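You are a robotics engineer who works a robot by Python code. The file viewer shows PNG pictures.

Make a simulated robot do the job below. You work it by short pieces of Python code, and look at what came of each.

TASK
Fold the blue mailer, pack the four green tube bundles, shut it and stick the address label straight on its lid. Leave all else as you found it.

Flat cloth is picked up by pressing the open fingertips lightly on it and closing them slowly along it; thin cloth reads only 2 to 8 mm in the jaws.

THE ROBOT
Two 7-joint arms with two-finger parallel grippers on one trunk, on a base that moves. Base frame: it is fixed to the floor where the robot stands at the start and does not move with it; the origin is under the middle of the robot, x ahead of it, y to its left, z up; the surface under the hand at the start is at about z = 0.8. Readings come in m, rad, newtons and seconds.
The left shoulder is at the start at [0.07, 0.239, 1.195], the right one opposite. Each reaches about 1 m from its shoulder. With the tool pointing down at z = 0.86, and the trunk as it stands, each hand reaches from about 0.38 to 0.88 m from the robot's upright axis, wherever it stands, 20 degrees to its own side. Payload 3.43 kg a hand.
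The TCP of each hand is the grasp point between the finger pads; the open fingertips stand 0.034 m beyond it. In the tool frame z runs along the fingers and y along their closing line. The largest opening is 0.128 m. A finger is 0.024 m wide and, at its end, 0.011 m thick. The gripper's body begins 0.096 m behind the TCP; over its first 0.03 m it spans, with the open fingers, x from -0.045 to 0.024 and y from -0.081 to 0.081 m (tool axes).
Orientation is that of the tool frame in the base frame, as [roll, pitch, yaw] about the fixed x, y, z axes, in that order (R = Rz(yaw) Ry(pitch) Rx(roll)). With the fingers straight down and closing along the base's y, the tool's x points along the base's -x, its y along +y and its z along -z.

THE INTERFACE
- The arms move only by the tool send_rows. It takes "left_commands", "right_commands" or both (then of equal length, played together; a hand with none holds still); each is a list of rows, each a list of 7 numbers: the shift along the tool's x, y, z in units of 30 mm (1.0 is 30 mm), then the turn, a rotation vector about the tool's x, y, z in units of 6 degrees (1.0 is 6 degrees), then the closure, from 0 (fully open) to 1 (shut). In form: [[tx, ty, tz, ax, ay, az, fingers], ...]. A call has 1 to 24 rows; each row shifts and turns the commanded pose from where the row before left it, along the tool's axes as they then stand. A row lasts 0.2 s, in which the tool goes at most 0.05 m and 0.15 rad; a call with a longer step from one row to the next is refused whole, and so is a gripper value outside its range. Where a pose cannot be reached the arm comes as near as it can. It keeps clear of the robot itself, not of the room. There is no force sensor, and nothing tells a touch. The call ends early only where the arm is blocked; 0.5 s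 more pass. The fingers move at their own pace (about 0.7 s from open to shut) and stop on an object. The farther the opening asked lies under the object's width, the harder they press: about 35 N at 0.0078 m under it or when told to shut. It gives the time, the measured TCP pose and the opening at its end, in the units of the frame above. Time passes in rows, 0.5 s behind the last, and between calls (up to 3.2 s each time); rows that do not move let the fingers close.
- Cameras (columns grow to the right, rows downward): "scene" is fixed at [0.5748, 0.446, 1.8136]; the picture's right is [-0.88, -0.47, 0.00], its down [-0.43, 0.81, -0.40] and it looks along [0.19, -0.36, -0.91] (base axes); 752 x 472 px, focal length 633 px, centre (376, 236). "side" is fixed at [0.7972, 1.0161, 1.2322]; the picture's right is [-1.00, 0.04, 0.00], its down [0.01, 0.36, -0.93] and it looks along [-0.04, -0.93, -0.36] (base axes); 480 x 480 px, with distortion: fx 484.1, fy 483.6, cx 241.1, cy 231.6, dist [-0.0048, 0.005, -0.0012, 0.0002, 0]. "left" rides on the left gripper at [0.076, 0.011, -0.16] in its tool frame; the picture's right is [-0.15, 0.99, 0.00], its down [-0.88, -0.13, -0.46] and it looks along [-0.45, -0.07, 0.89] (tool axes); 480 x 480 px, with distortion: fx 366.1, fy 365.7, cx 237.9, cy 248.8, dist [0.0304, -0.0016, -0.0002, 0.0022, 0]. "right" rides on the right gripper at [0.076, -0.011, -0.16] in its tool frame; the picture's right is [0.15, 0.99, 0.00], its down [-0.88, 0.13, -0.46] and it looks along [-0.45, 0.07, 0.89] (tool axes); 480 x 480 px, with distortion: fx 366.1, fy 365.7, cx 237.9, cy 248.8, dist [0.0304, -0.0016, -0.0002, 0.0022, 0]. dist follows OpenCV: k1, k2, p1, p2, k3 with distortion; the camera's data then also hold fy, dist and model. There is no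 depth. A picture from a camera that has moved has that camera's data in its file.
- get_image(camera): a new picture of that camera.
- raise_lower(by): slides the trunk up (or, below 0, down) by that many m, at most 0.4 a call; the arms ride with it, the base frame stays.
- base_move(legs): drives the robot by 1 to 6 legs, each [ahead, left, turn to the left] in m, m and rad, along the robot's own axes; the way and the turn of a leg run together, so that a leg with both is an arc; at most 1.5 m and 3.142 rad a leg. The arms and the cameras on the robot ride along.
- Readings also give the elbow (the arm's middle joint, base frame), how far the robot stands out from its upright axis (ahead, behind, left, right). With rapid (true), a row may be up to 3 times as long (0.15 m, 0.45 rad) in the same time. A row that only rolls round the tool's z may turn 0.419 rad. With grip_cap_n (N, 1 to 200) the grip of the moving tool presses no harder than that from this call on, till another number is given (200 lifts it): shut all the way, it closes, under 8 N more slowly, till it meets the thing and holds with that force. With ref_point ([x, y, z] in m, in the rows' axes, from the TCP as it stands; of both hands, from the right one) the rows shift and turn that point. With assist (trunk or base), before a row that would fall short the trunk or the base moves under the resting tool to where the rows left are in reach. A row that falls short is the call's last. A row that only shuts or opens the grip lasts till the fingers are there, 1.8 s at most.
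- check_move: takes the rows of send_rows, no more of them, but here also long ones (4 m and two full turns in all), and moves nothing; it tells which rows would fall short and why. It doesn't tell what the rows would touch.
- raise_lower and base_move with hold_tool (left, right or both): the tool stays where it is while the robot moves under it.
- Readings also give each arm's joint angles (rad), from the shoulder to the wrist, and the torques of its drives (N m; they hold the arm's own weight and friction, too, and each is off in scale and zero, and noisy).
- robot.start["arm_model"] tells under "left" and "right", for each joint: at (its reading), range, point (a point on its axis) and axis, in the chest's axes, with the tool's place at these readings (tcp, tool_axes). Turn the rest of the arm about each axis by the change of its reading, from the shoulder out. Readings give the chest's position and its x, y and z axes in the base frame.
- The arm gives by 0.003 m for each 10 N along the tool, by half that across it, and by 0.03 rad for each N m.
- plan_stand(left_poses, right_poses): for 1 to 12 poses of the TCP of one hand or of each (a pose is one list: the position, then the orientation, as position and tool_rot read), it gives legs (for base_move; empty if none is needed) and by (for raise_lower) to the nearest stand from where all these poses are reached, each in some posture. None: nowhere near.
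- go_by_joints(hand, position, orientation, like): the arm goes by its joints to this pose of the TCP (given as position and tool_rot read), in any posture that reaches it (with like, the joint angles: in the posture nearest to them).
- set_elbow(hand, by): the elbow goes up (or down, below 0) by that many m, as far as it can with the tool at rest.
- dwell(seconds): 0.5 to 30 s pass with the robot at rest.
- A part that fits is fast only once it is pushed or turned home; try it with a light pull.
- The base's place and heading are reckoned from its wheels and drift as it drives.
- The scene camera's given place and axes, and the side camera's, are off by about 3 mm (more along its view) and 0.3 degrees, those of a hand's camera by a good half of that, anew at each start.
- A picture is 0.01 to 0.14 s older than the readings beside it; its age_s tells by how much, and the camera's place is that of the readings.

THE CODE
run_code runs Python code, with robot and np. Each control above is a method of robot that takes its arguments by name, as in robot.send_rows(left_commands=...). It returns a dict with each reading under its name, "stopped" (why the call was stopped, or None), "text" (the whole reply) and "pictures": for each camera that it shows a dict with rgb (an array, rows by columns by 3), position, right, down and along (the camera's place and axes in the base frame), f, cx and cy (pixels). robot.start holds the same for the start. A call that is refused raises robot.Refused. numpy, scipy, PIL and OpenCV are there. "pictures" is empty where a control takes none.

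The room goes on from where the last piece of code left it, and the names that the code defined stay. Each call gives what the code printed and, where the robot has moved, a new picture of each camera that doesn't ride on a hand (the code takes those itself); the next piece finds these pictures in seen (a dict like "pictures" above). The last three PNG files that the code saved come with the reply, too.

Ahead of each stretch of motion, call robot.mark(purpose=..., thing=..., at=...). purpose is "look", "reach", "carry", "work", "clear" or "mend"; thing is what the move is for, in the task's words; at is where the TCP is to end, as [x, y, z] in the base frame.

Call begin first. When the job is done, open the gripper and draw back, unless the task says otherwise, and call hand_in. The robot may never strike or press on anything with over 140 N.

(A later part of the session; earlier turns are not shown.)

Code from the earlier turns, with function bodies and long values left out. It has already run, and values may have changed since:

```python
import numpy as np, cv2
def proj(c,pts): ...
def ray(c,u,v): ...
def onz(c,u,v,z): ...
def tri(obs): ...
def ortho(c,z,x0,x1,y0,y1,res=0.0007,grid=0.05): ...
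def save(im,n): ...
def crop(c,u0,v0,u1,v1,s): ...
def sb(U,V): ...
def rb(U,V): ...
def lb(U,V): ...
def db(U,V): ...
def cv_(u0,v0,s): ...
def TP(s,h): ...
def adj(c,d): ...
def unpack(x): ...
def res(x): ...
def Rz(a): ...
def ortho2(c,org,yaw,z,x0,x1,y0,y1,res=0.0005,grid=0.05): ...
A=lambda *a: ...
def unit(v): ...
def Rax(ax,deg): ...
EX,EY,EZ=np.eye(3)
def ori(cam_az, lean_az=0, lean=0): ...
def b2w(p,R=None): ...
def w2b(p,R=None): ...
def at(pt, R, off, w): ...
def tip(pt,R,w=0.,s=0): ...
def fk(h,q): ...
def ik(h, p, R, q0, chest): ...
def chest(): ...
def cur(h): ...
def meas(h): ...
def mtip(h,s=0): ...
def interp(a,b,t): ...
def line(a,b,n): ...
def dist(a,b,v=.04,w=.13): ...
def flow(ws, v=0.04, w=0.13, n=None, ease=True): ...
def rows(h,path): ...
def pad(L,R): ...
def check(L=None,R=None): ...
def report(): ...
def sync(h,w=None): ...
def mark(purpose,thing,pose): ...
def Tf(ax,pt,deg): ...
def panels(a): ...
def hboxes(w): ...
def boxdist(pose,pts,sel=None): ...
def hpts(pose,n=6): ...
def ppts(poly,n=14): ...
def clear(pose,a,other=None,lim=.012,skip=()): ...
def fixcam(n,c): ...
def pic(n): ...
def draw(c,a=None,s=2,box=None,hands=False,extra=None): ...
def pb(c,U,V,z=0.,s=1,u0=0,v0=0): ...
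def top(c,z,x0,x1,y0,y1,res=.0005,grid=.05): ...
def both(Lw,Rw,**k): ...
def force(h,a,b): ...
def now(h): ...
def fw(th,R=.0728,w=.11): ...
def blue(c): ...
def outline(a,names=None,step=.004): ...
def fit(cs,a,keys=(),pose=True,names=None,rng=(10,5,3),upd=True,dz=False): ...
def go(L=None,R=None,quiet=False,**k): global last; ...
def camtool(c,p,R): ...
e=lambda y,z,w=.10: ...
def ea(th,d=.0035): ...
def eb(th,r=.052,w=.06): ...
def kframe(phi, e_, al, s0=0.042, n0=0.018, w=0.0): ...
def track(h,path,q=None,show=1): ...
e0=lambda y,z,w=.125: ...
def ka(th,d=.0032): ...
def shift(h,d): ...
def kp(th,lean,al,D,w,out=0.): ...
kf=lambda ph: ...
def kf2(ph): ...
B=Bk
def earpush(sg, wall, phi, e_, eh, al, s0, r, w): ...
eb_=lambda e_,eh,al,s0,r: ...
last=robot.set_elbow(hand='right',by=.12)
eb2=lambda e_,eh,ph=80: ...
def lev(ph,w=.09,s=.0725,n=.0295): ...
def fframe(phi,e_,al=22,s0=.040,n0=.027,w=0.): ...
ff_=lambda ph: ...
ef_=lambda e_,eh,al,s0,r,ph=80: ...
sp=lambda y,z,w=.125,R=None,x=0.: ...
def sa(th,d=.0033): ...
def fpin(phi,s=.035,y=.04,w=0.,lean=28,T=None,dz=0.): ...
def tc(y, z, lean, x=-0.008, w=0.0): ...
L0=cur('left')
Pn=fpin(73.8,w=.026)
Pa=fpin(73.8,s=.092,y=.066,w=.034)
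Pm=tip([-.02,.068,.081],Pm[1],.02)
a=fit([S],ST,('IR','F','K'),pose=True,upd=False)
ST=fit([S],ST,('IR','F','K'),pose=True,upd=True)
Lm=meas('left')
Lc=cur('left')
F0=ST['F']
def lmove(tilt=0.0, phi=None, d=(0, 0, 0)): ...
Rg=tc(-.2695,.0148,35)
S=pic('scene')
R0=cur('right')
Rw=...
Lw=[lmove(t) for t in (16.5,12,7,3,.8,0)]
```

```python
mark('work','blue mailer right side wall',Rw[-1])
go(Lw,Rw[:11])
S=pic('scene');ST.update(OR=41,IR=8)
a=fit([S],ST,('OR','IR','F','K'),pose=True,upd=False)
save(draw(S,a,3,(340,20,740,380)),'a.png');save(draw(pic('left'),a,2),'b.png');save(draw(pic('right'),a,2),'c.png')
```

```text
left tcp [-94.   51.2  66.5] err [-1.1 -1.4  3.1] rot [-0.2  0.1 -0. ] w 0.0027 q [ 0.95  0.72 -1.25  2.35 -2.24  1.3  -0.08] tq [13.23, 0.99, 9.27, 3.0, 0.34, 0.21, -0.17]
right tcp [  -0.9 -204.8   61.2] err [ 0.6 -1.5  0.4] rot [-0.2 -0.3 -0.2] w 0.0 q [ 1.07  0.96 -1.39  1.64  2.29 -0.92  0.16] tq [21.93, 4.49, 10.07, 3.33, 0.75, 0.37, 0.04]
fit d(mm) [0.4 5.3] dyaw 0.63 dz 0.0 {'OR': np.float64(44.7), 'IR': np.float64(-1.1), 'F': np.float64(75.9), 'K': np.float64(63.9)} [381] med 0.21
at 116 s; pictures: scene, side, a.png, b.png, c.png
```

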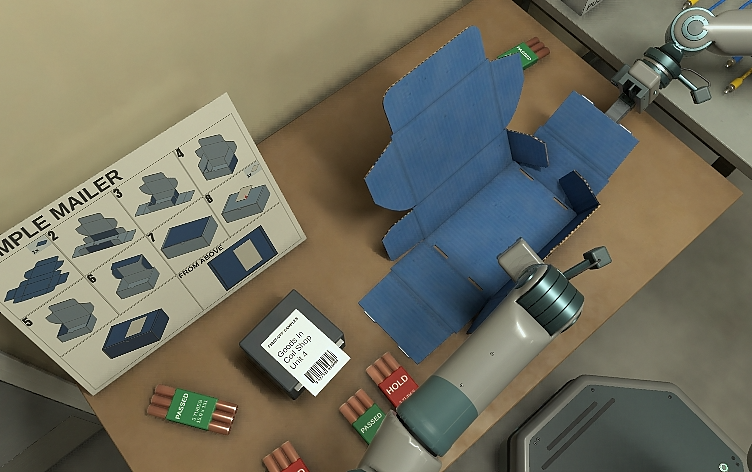

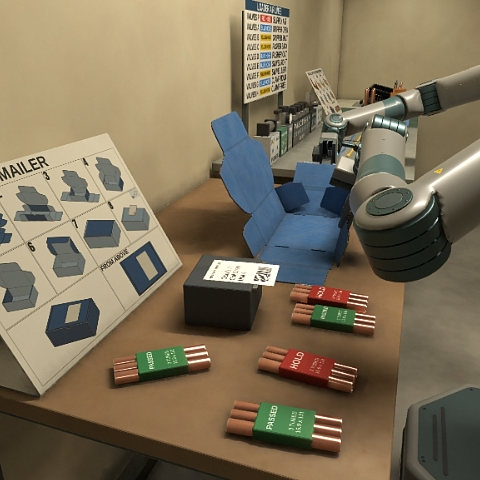

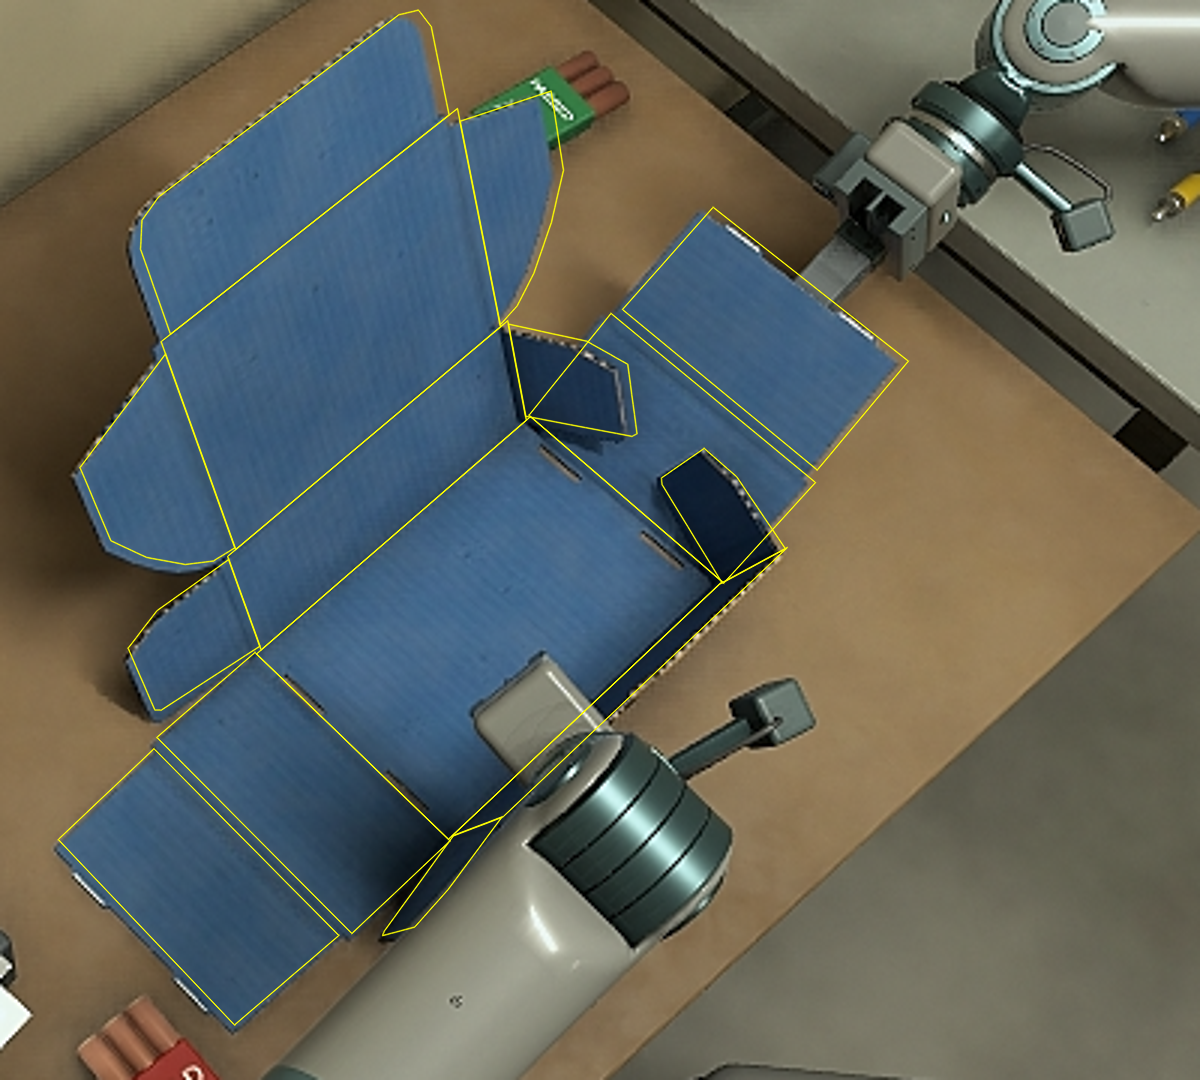

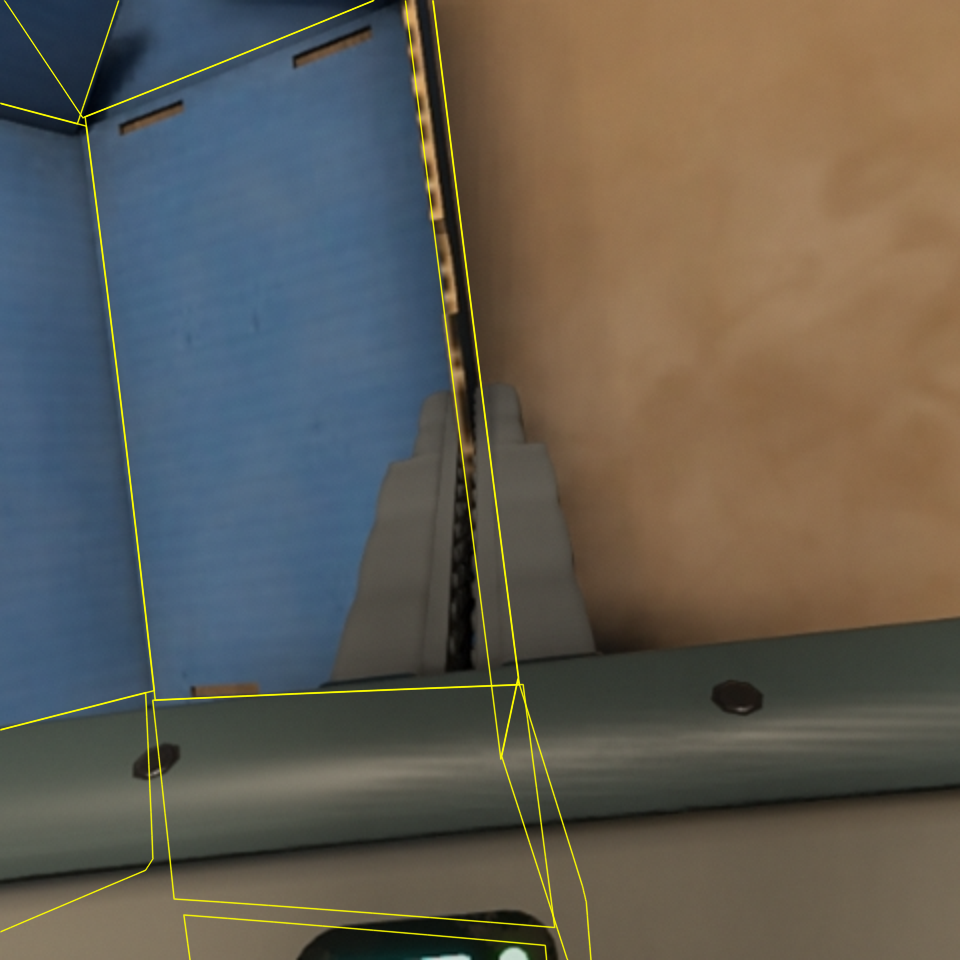

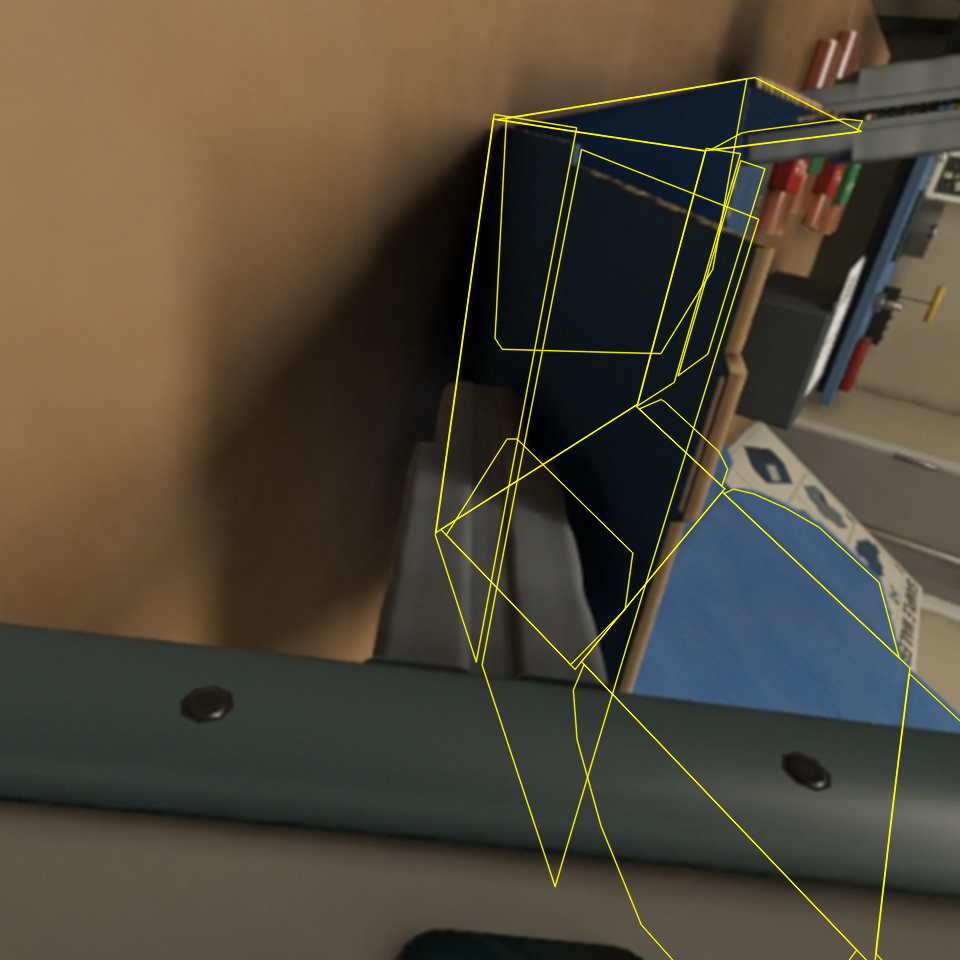

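```python
ST=fit([S],ST,('OR','IR','F','K'),pose=True,upd=True)
Lm=meas('left');Lc=cur('left');F0=ST['F']
R0=cur('right');print(R0[0]+R0[1]@A(0,.011,.034))
Rw=flow([R0,tc(-.152,.055,59,x=0),tc(-.134,.062,60,x=0),tc(-.118,.066,62,x=0)],v=.013,w=.06)
n=len(Rw);Lw=[lmove(0)]*(n-2)+[lmove(0,p) for p in (78,82,85.5,87)]
mark('work','blue mailer right side wall',Rw[-1])
go(Lw,Rw)
S=pic('scene');ST.update(OR=88,IR=5,F=87,eFR=90,eKR=90)
a=fit([S],ST,('OR','IR','F','K'),pose=True,upd=False)
save(draw(S,a,3,(340,20,740,380)),'a.png');save(draw(pic('left'),a,2),'b.png');save(draw(pic('right'),a,2),'c.png')
```

```text
fit d(mm) [0.4 5.3] dyaw 0.63 dz 0.0 {'OR': np.float64(44.7), 'IR': np.float64(-1.1), 'F': np.float64(75.9), 'K': np.float64(63.9)} [381] med 0.21
[-0.00375501 -0.17386334  0.05225124]
left tcp [-80.8  46.9  68.7] err [-1.  -1.4  3.2] rot [-0.2 -0.1  0.2] w 0.0027 q [ 1.01  0.71 -1.23  2.21 -1.96  1.27 -0.14] tq [14.01, 1.43, 10.75, 1.33, 0.17, -0.46, -0.19]
right tcp [   0.8 -155.3   72.1] err [ 0.8 -2.2 -0.1] rot [-0.3 -0.1 -0.4] w 0.0 q [ 1.08  0.89 -1.41  1.66  2.32 -0.84  0.18] tq [23.02, 2.83, 9.73, 5.13, 1.03, -0.19, 0.07]
fit d(mm) [ 0.2 -0.8] dyaw -0.1 dz 0.0 {'OR': np.float64(89.4), 'IR': np.float64(5.9), 'F': np.float64(89.2), 'K': np.float64(63.8)} [352] med 0.42
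at 118 s; pictures: scene, side, a.png, b.png, c.png
```

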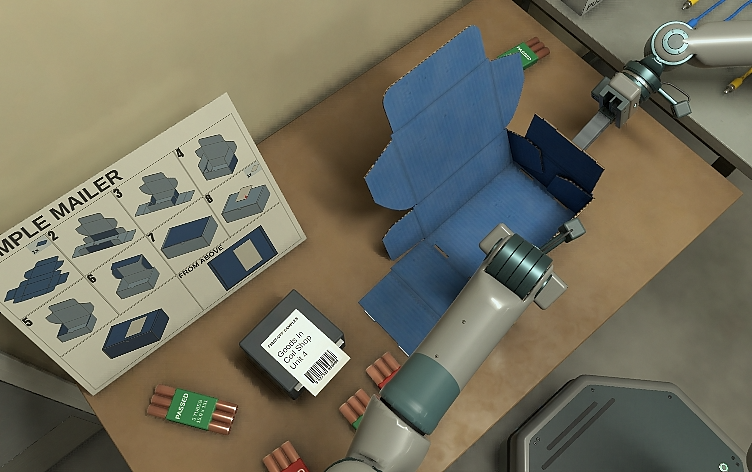

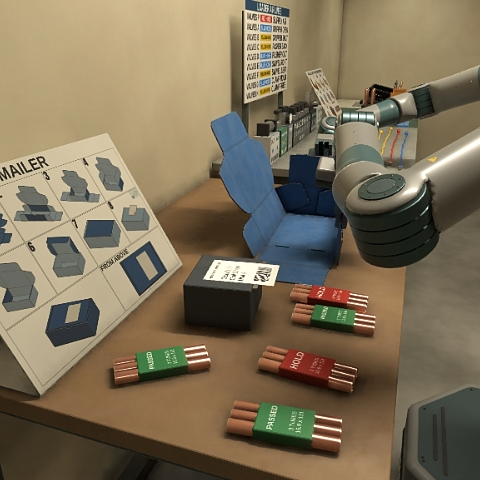

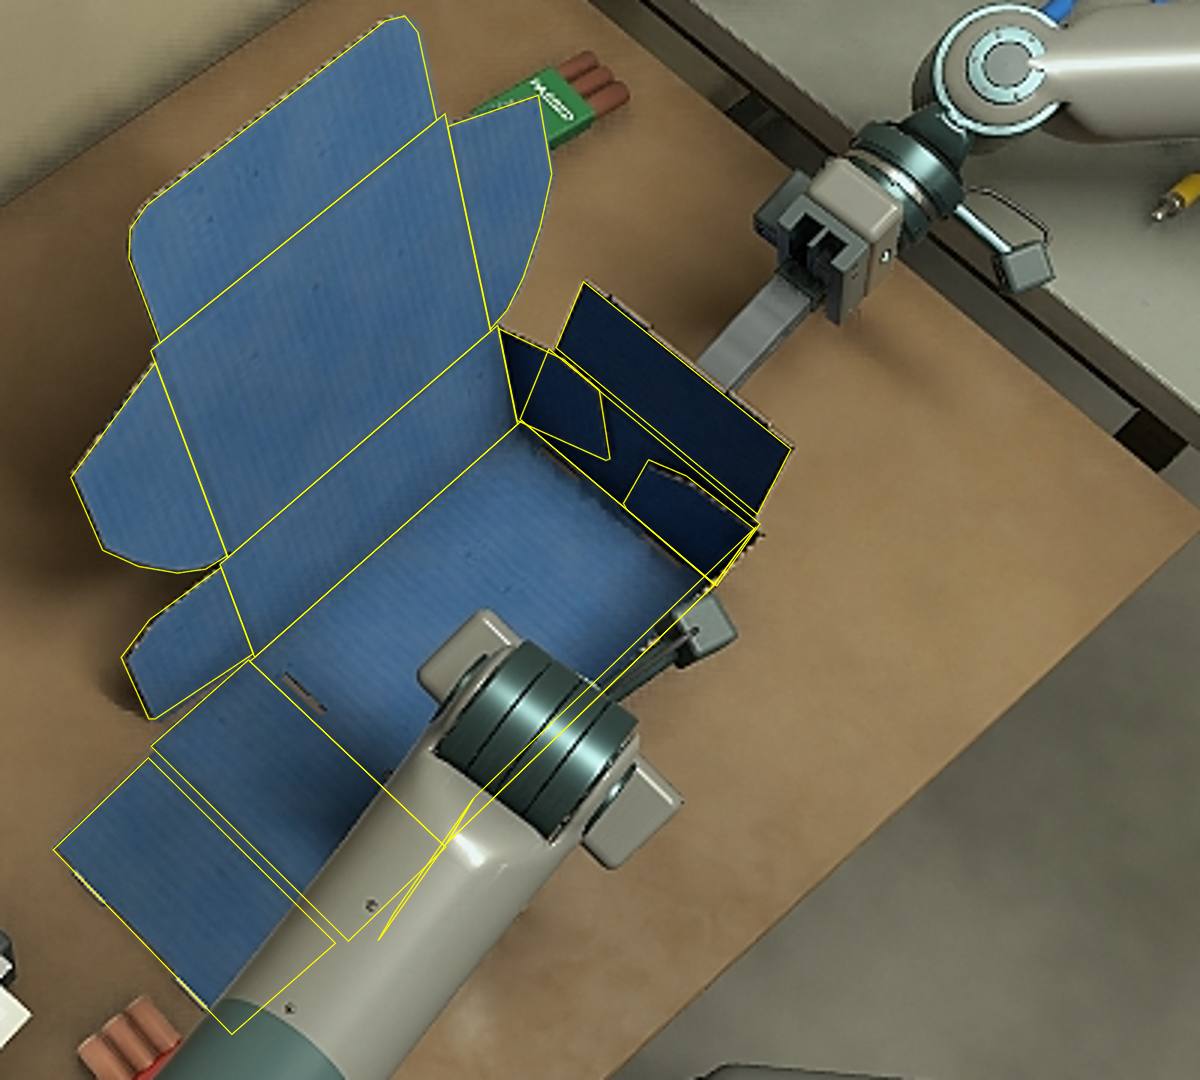

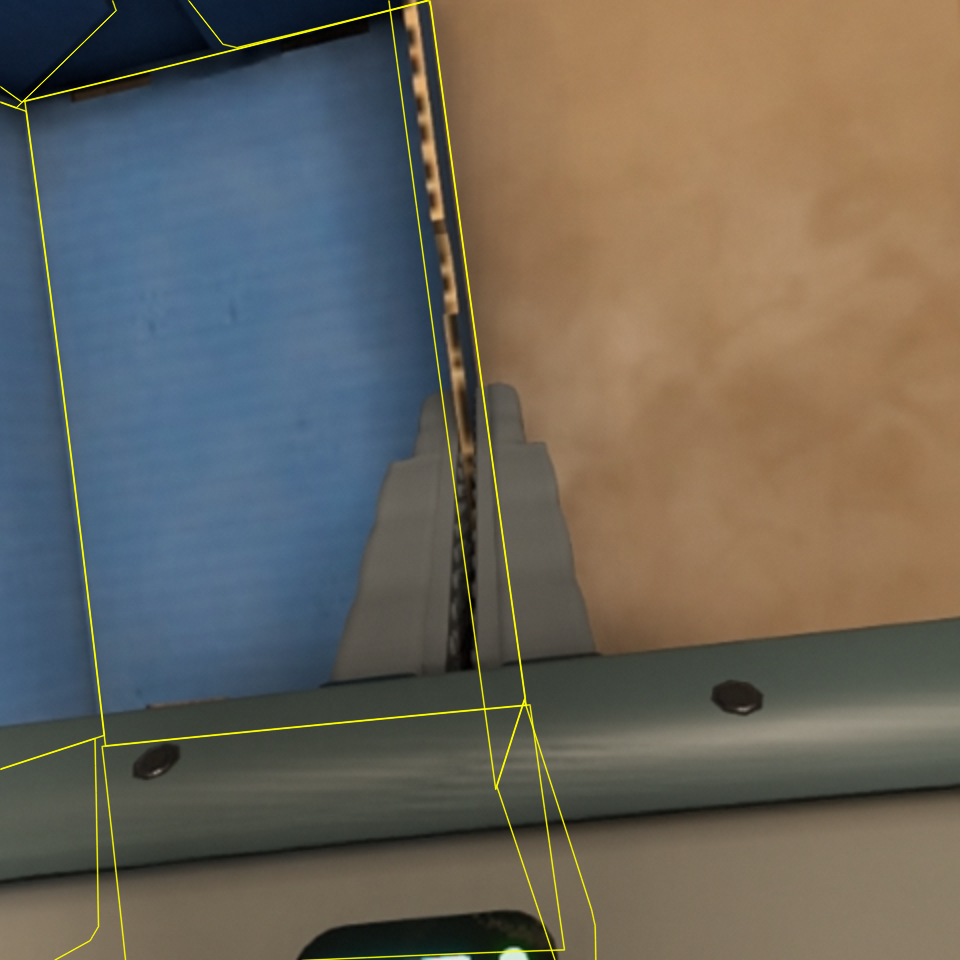

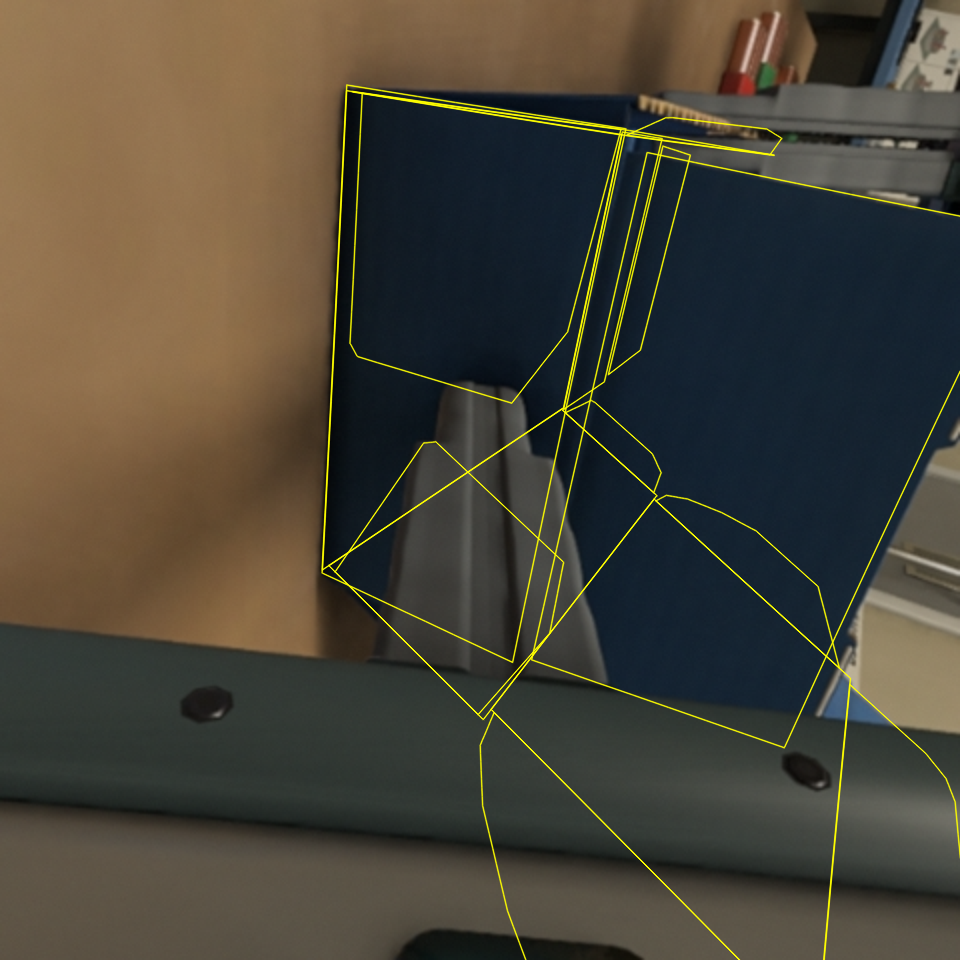

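```python
def rp(y,z,lean,w,x=0.): return tip([x,y,z],ori(180,-90,lean),w,-1)
base_r=last
R0=cur('right')
ws=[R0,rp(-.131,.058,65,.026),rp(-.124,.060,63,.045),rp(-.1205,.060,48,.057),rp(-.1205,.060,28,.058)]
Rw=line(ws[0],ws[1],3)+line(ws[1],ws[2],2)+line(ws[2],ws[3],3)+line(ws[3],ws[4],4)
print([clear(p,ST,cur('left'),lim=.01,skip=('OR','IR','eFR','eKR')) for p in Rw[::3]+[Rw[-1]]])
mark('work','blue mailer right inner wall',Rw[-1])
go(None,Rw)
print(force('right',base_r,last))
S=pic('scene');ST.update(OR=89,IR=80,F=86,K=64)
a=fit([S],ST,('OR','IR','K'),pose=True,upd=False)
save(draw(S,a,3,(340,20,740,380)),'a.png');save(crop(S,480,100,640,240,8),'b.png');save(draw(pic('right'),None,2),'c.png')
```

```text
[{'hand': ('tip+', 153), 'zmin': np.float64(47.1)}, {'hand': ('tip+', 152), 'zmin': np.float64(49.1)}, {'hand': ('tip+', 134), 'zmin': np.float64(50.7)}, {'hand': ('tip+', 117), 'zmin': np.float64(52.5)}, {'hand': ('tip+', 109), 'zmin': np.float64(54.8)}]
left tcp [-84.2  58.   67.7] err [-4.3  9.6  2.2] rot [0.5 0.6 1.9] w 0.0044 q [ 1.    0.73 -1.23  2.22 -1.97  1.28 -0.12] tq [17.76, -10.2, 17.87, 4.41, -1.28, -6.05, -1.21]
right tcp [   5.8 -127.5  107.3] err [  5.8 -16.6   3.7] rot [-1.  -0.6 -0.9] w 0.0529 q [ 1.55  0.72 -1.75  1.84  1.74 -0.97  0.99] tq [18.73, -20.13, 12.69, 15.52, 5.64, 4.93, -0.28]
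[  5.9 -35.9   6.9]
fit d(mm) [  2.7 -19.4] dyaw 4.71 dz 0.0 {'OR': np.float64(91.4), 'IR': np.float64(67.7), 'K': np.float64(65.9)} [135] med 0.61
at 120 s; pictures: scene, side, a.png, b.png, c.png
```

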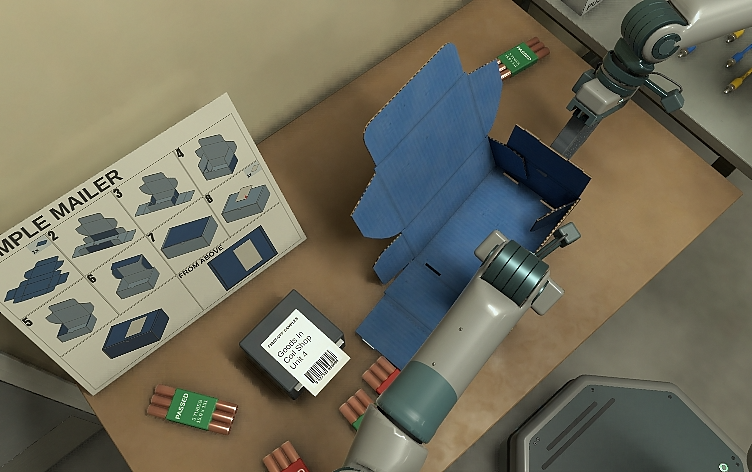

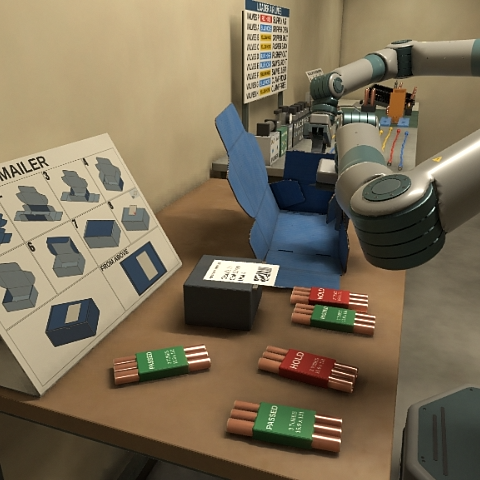

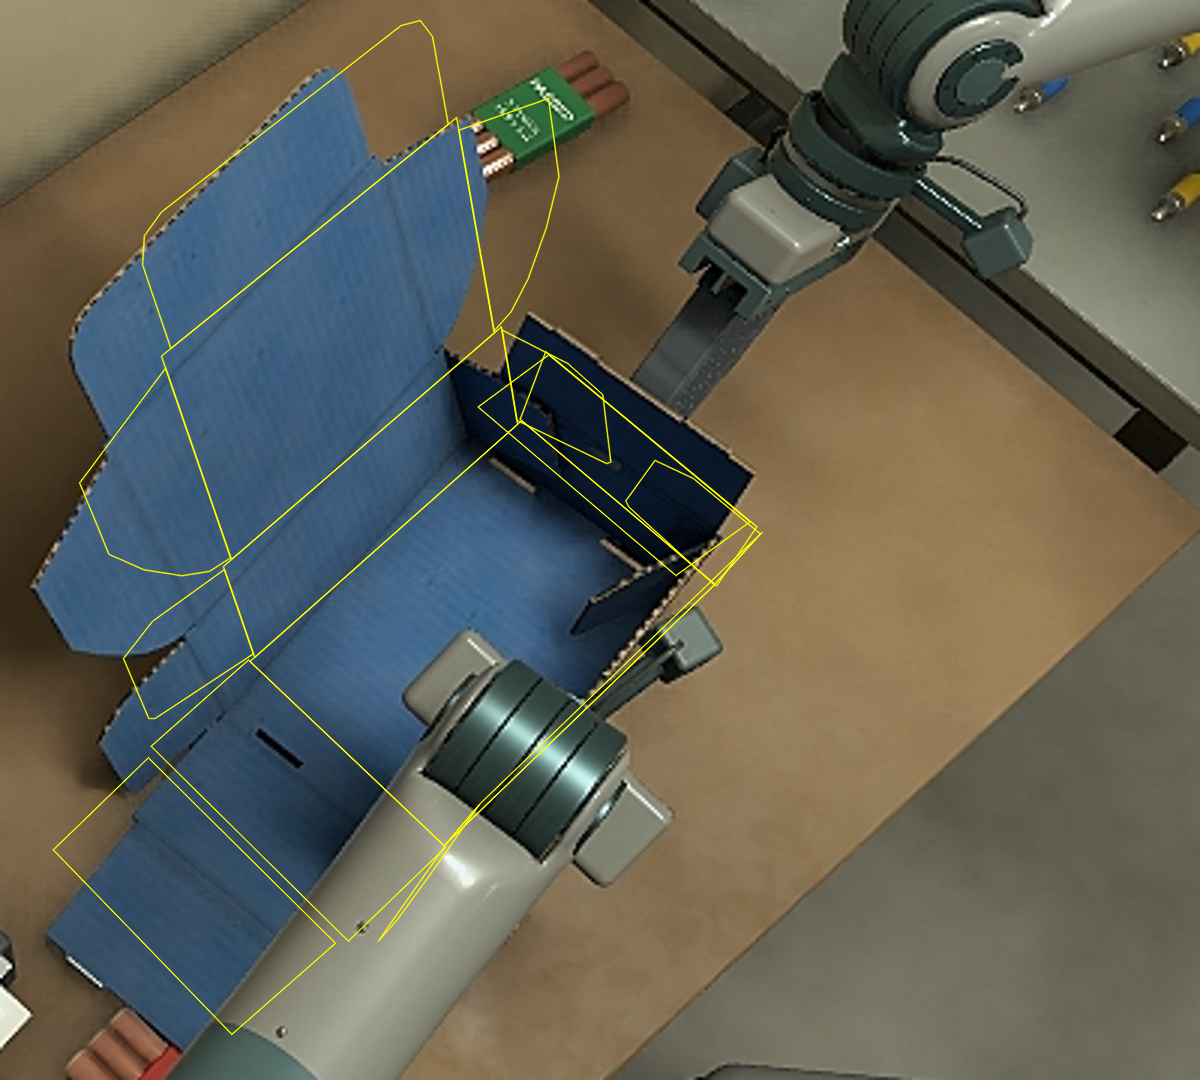

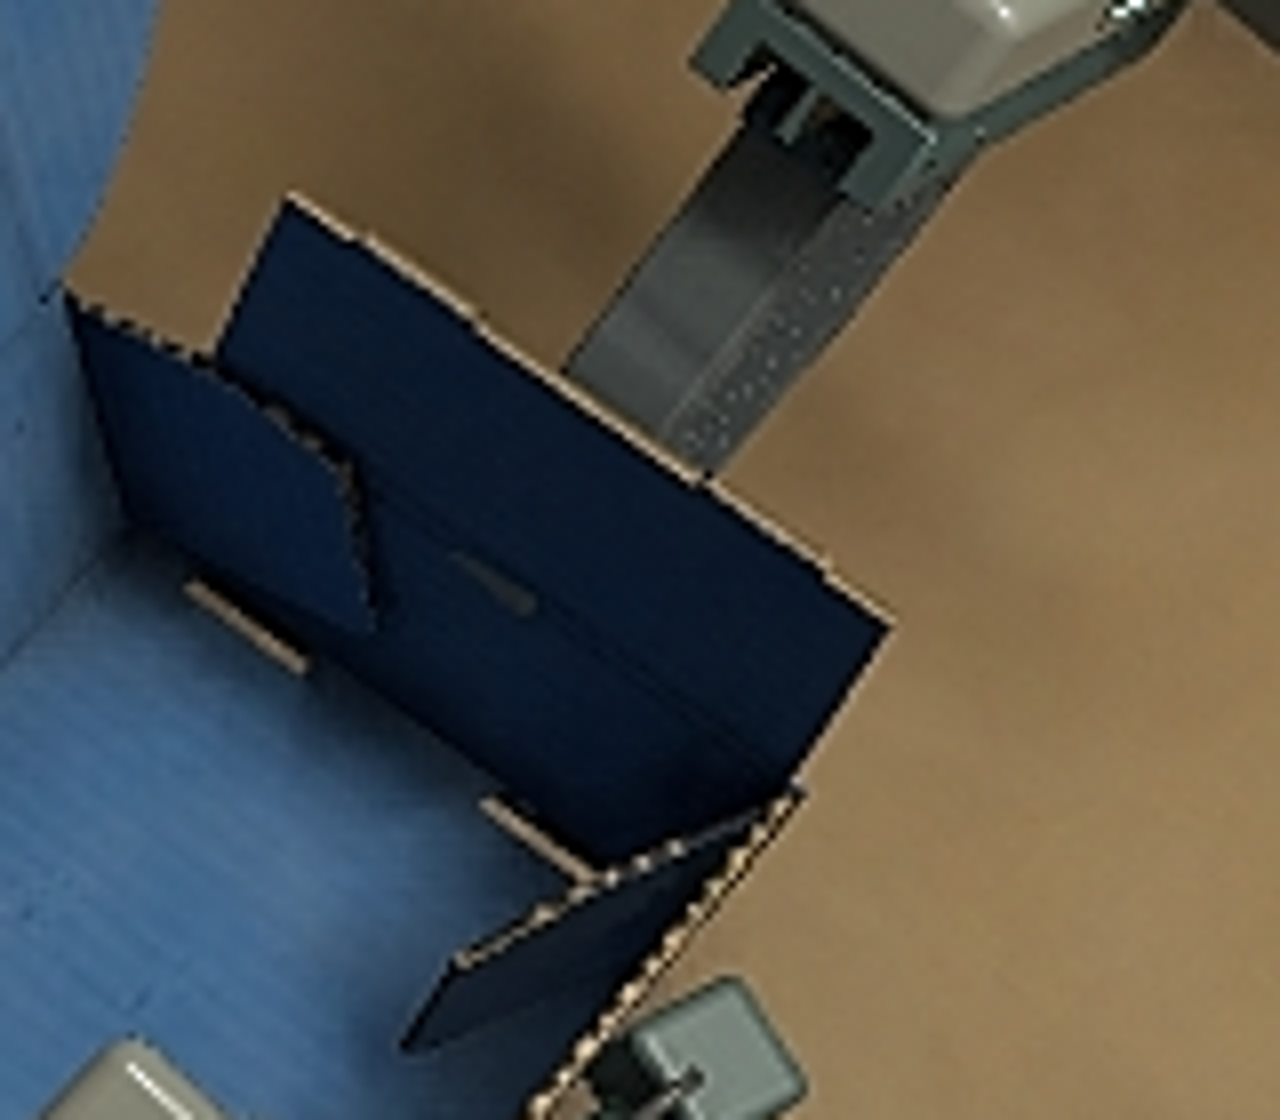

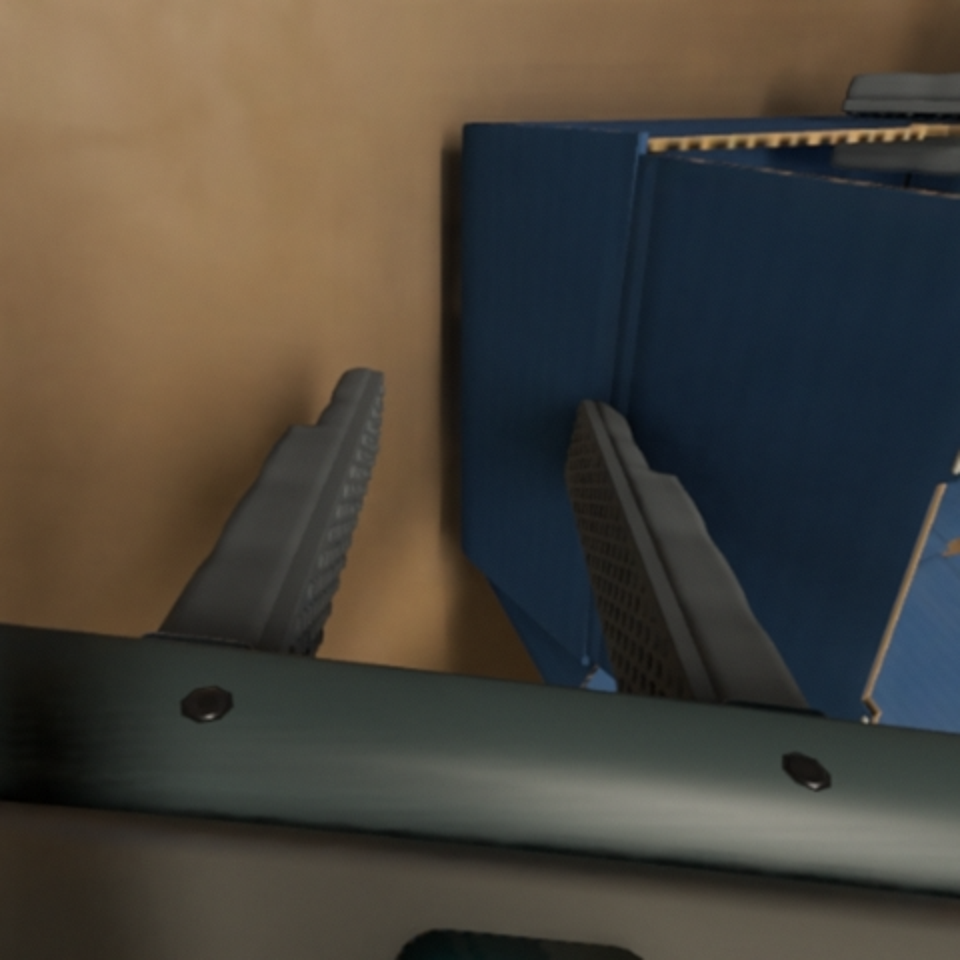

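```python
def ru(y,z,lean,w,x=0.): return tip([x,y,z],ori(180,-90,lean),w,1)
R0=cur('right')
Rw=flow([R0,ru(-.10,.084,30,.058),ru(-.122,.080,34,.058),ru(-.14,.075,38,.058)],v=.018,w=.06)
mark('mend','blue mailer right side wall',Rw[-1])
go(None,Rw)
S=pic('scene');ST.update(OR=75,IR=10,F=86,K=64)
save(draw(S,ST,3,(340,20,740,470)),'a.png');save(draw(pic('left'),ST,2),'b.png');save(draw(pic('right'),ST,2),'c.png')
```

```text
left tcp [-80.9  45.6  66.4] err [-1.1 -2.7  0.9] rot [ 0.9  0.4 -0.1] w 0.0026 q [ 1.02  0.7  -1.24  2.2  -1.96  1.29 -0.14] tq [15.45, 1.35, 14.6, 3.74, 0.23, -1.16, -0.06]
right tcp [  -0.7 -186.3   86.3] err [-0.7 -2.5  2.4] rot [ 0.1  0.1 -0.2] w 0.0572 q [ 1.41  0.89 -1.67  1.79  1.96 -0.91  0.63] tq [22.23, 0.77, 9.13, 1.17, -0.11, 0.17, -0.15]
at 122 s; pictures: scene, side, a.png, b.png, c.png
```

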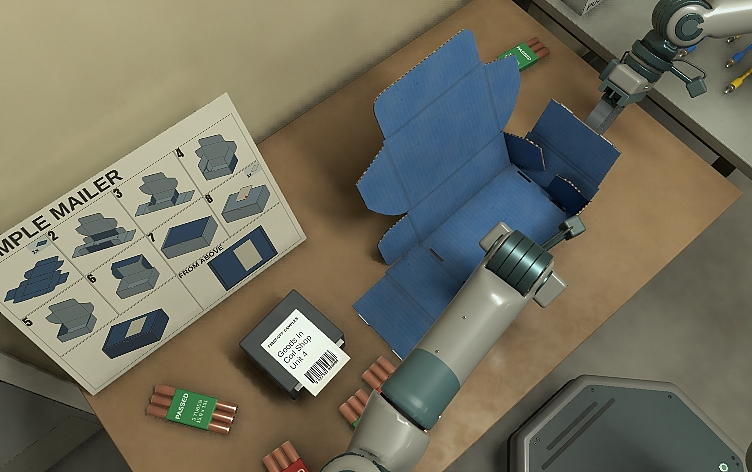

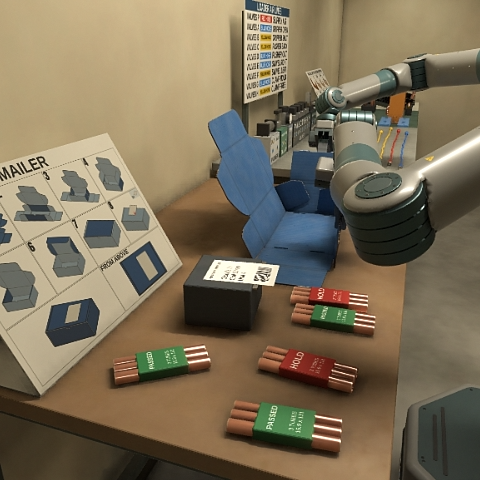

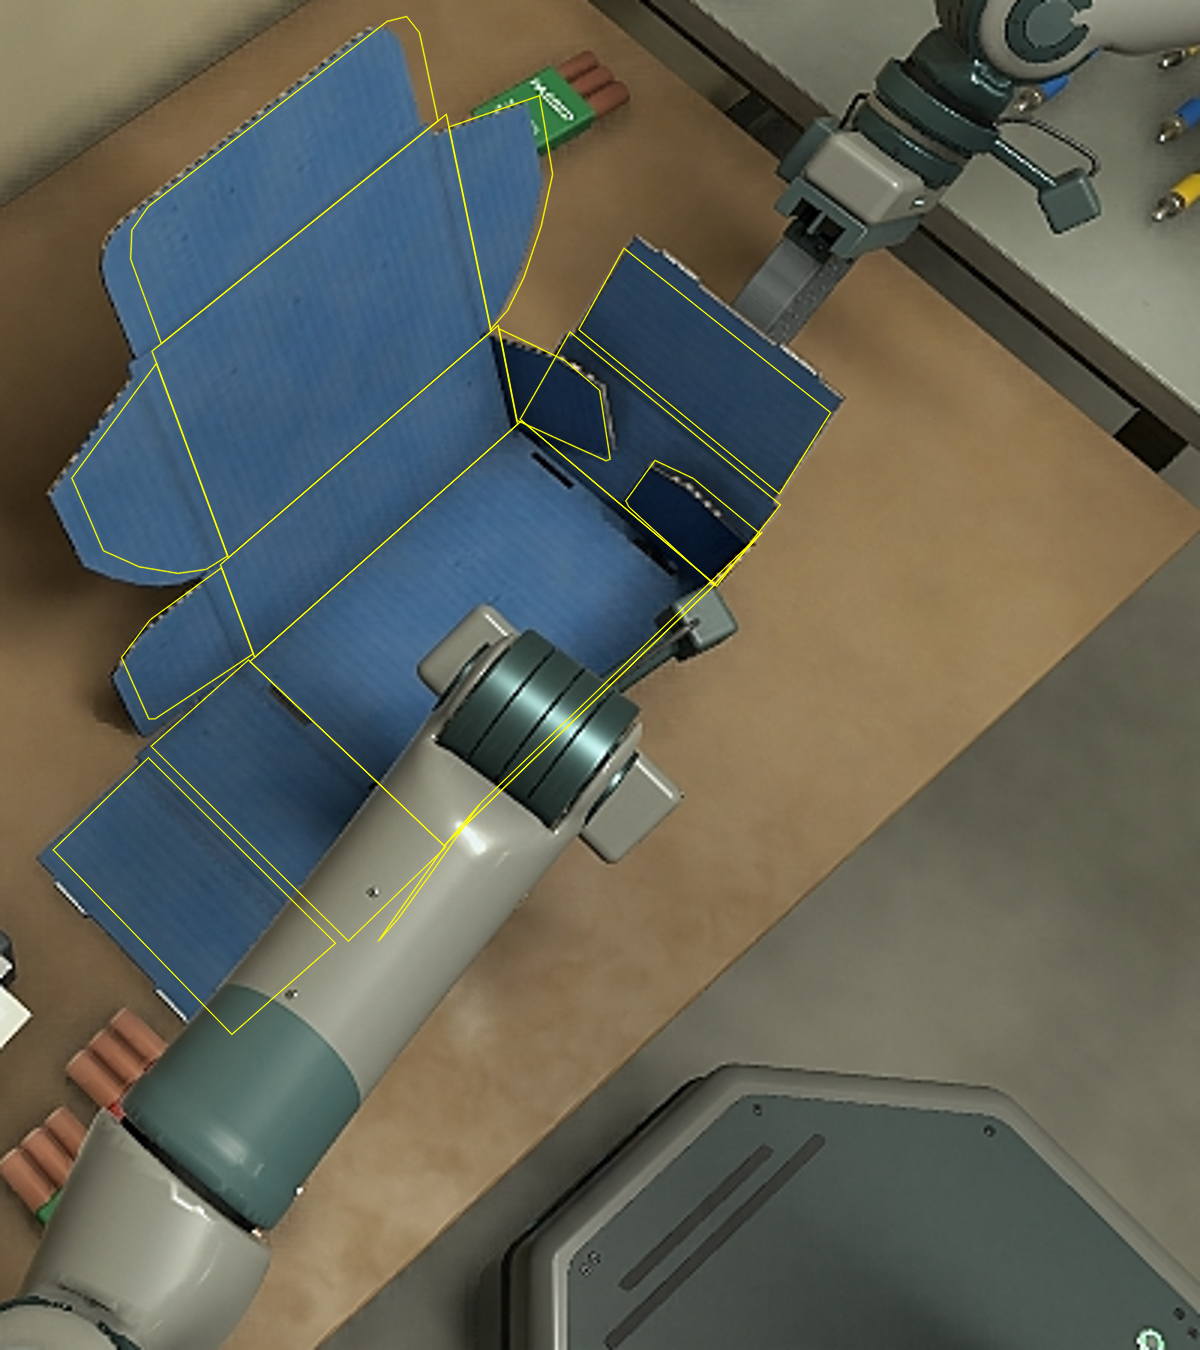

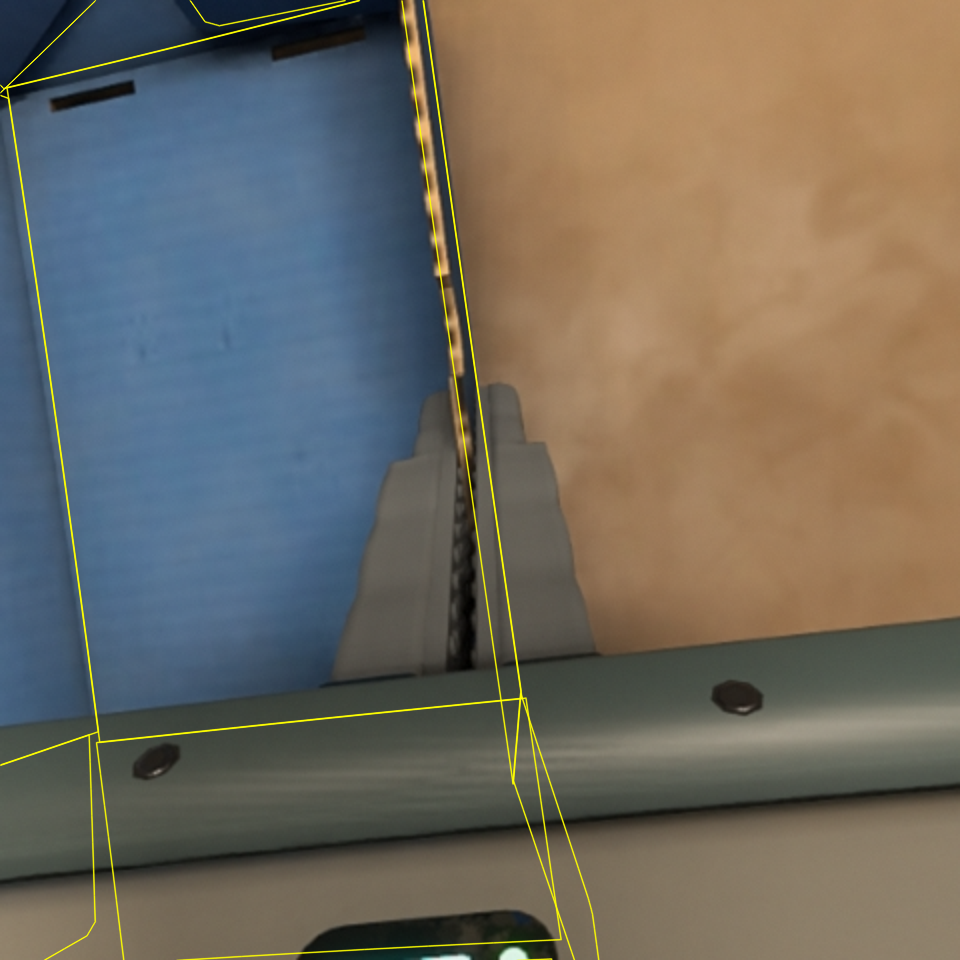

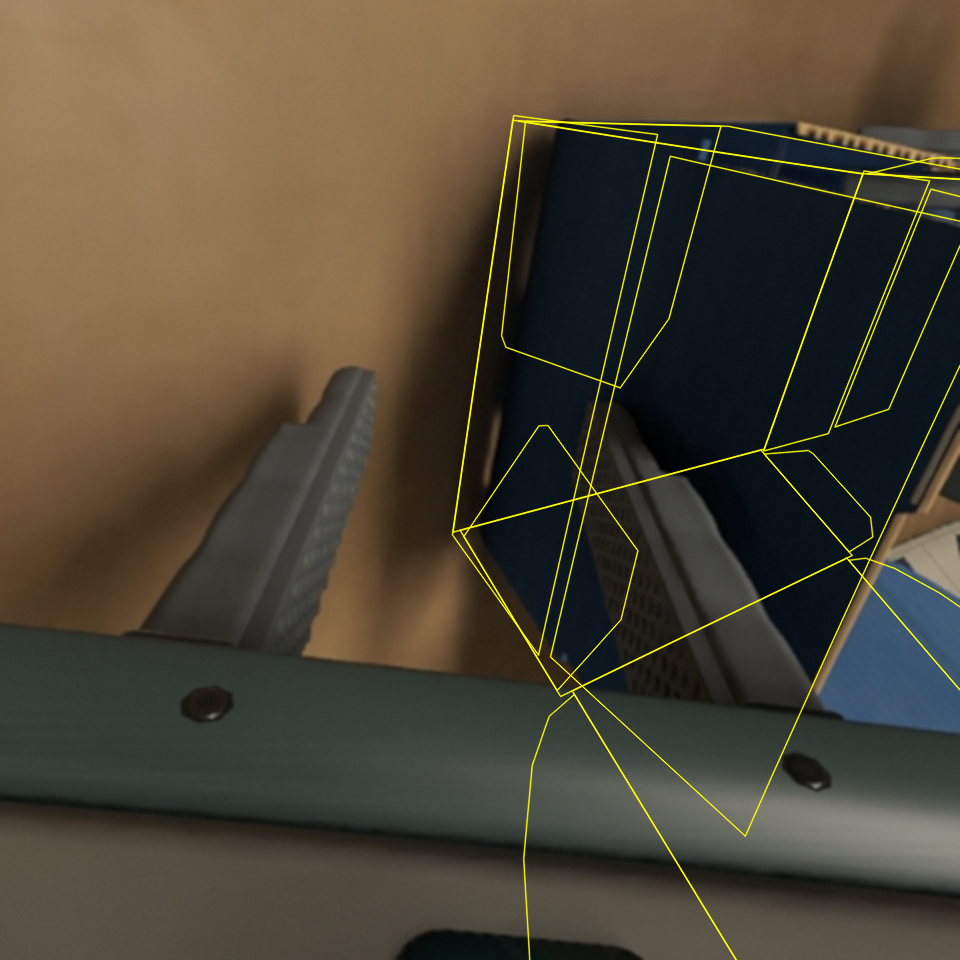

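```python
panels0=panels
def panels(a):
    o=panels0(a)
    if any(a.get(k,0) for k in('rx','ry','z')):
        T=Tf(-EX,(0,.1185),a.get('rx',0.))@Tf(EY,(.0767,0),a.get('ry',0.))
        o={n:P@T[:3,:3].T+T[:3,3]+A(0,0,a.get('z',0.)*.001) for n,P in o.items()}
    return o
Bk=dict(B)
Sd=pic('side');Rr=pic('right');Lr=pic('left')
a=dict(ST,rx=3.,ry=0.,z=0.,OR=72,IR=8,OL=3.)
a=fit([S],a,('OR','IR','K','rx','ry','OL'),pose=True,upd=True,rng=(14,10,5,3))
a=fit([S,Sd,Rr],a,('OR','IR','K','F','rx','ry','z','OL'),pose=True,upd=True,rng=(6,4,3))
print(B,Rz(-Bk['yaw'])@(B['o']-Bk['o']),np.degrees(B['yaw']-Bk['yaw']))
save(draw(S,a,3,(340,20,740,400)),'a.png');save(draw(Sd,a,4,(190,90,380,320)),'b.png');save(draw(Rr,a,2),'c.png')
print(mtip('right',1),mtip('right',-1),mtip('left'))
```

```text
fit d(mm) [ 1.4 10.2] dyaw -0.63 dz -0.0 {'OR': np.float64(64.7), 'IR': np.float64(12.2), 'K': np.float64(65.0), 'rx': np.float64(2.4), 'ry': np.float64(0.5), 'OL': np.float64(-0.6)} [344] med 0.32
fit d(mm) [-1.9 -0.1] dyaw -0.05 dz -0.0 {'OR': np.float64(68.4), 'IR': np.float64(5.3), 'K': np.float64(64.8), 'F': np.float64(86.1), 'rx': np.float64(2.1), 'ry': np.float64(1.1), 'z': np.float64(-1.4), 'OL': np.float64(1.7)} [344, 313, 109] med 0.34
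{'o': array([ 0.59656174, -0.06320039,  0.8       ]), 'yaw': np.float64(-0.33103062278229656)} [-0.00055663  0.01006754  0.        ] -0.6818879631239837
[ 0.0017895  -0.15286373  0.07721851] [ 0.00209848 -0.19785344  0.04189613] [-0.07827845  0.01908193  0.03626266]
at 122 s; pictures: a.png, b.png, c.png
```

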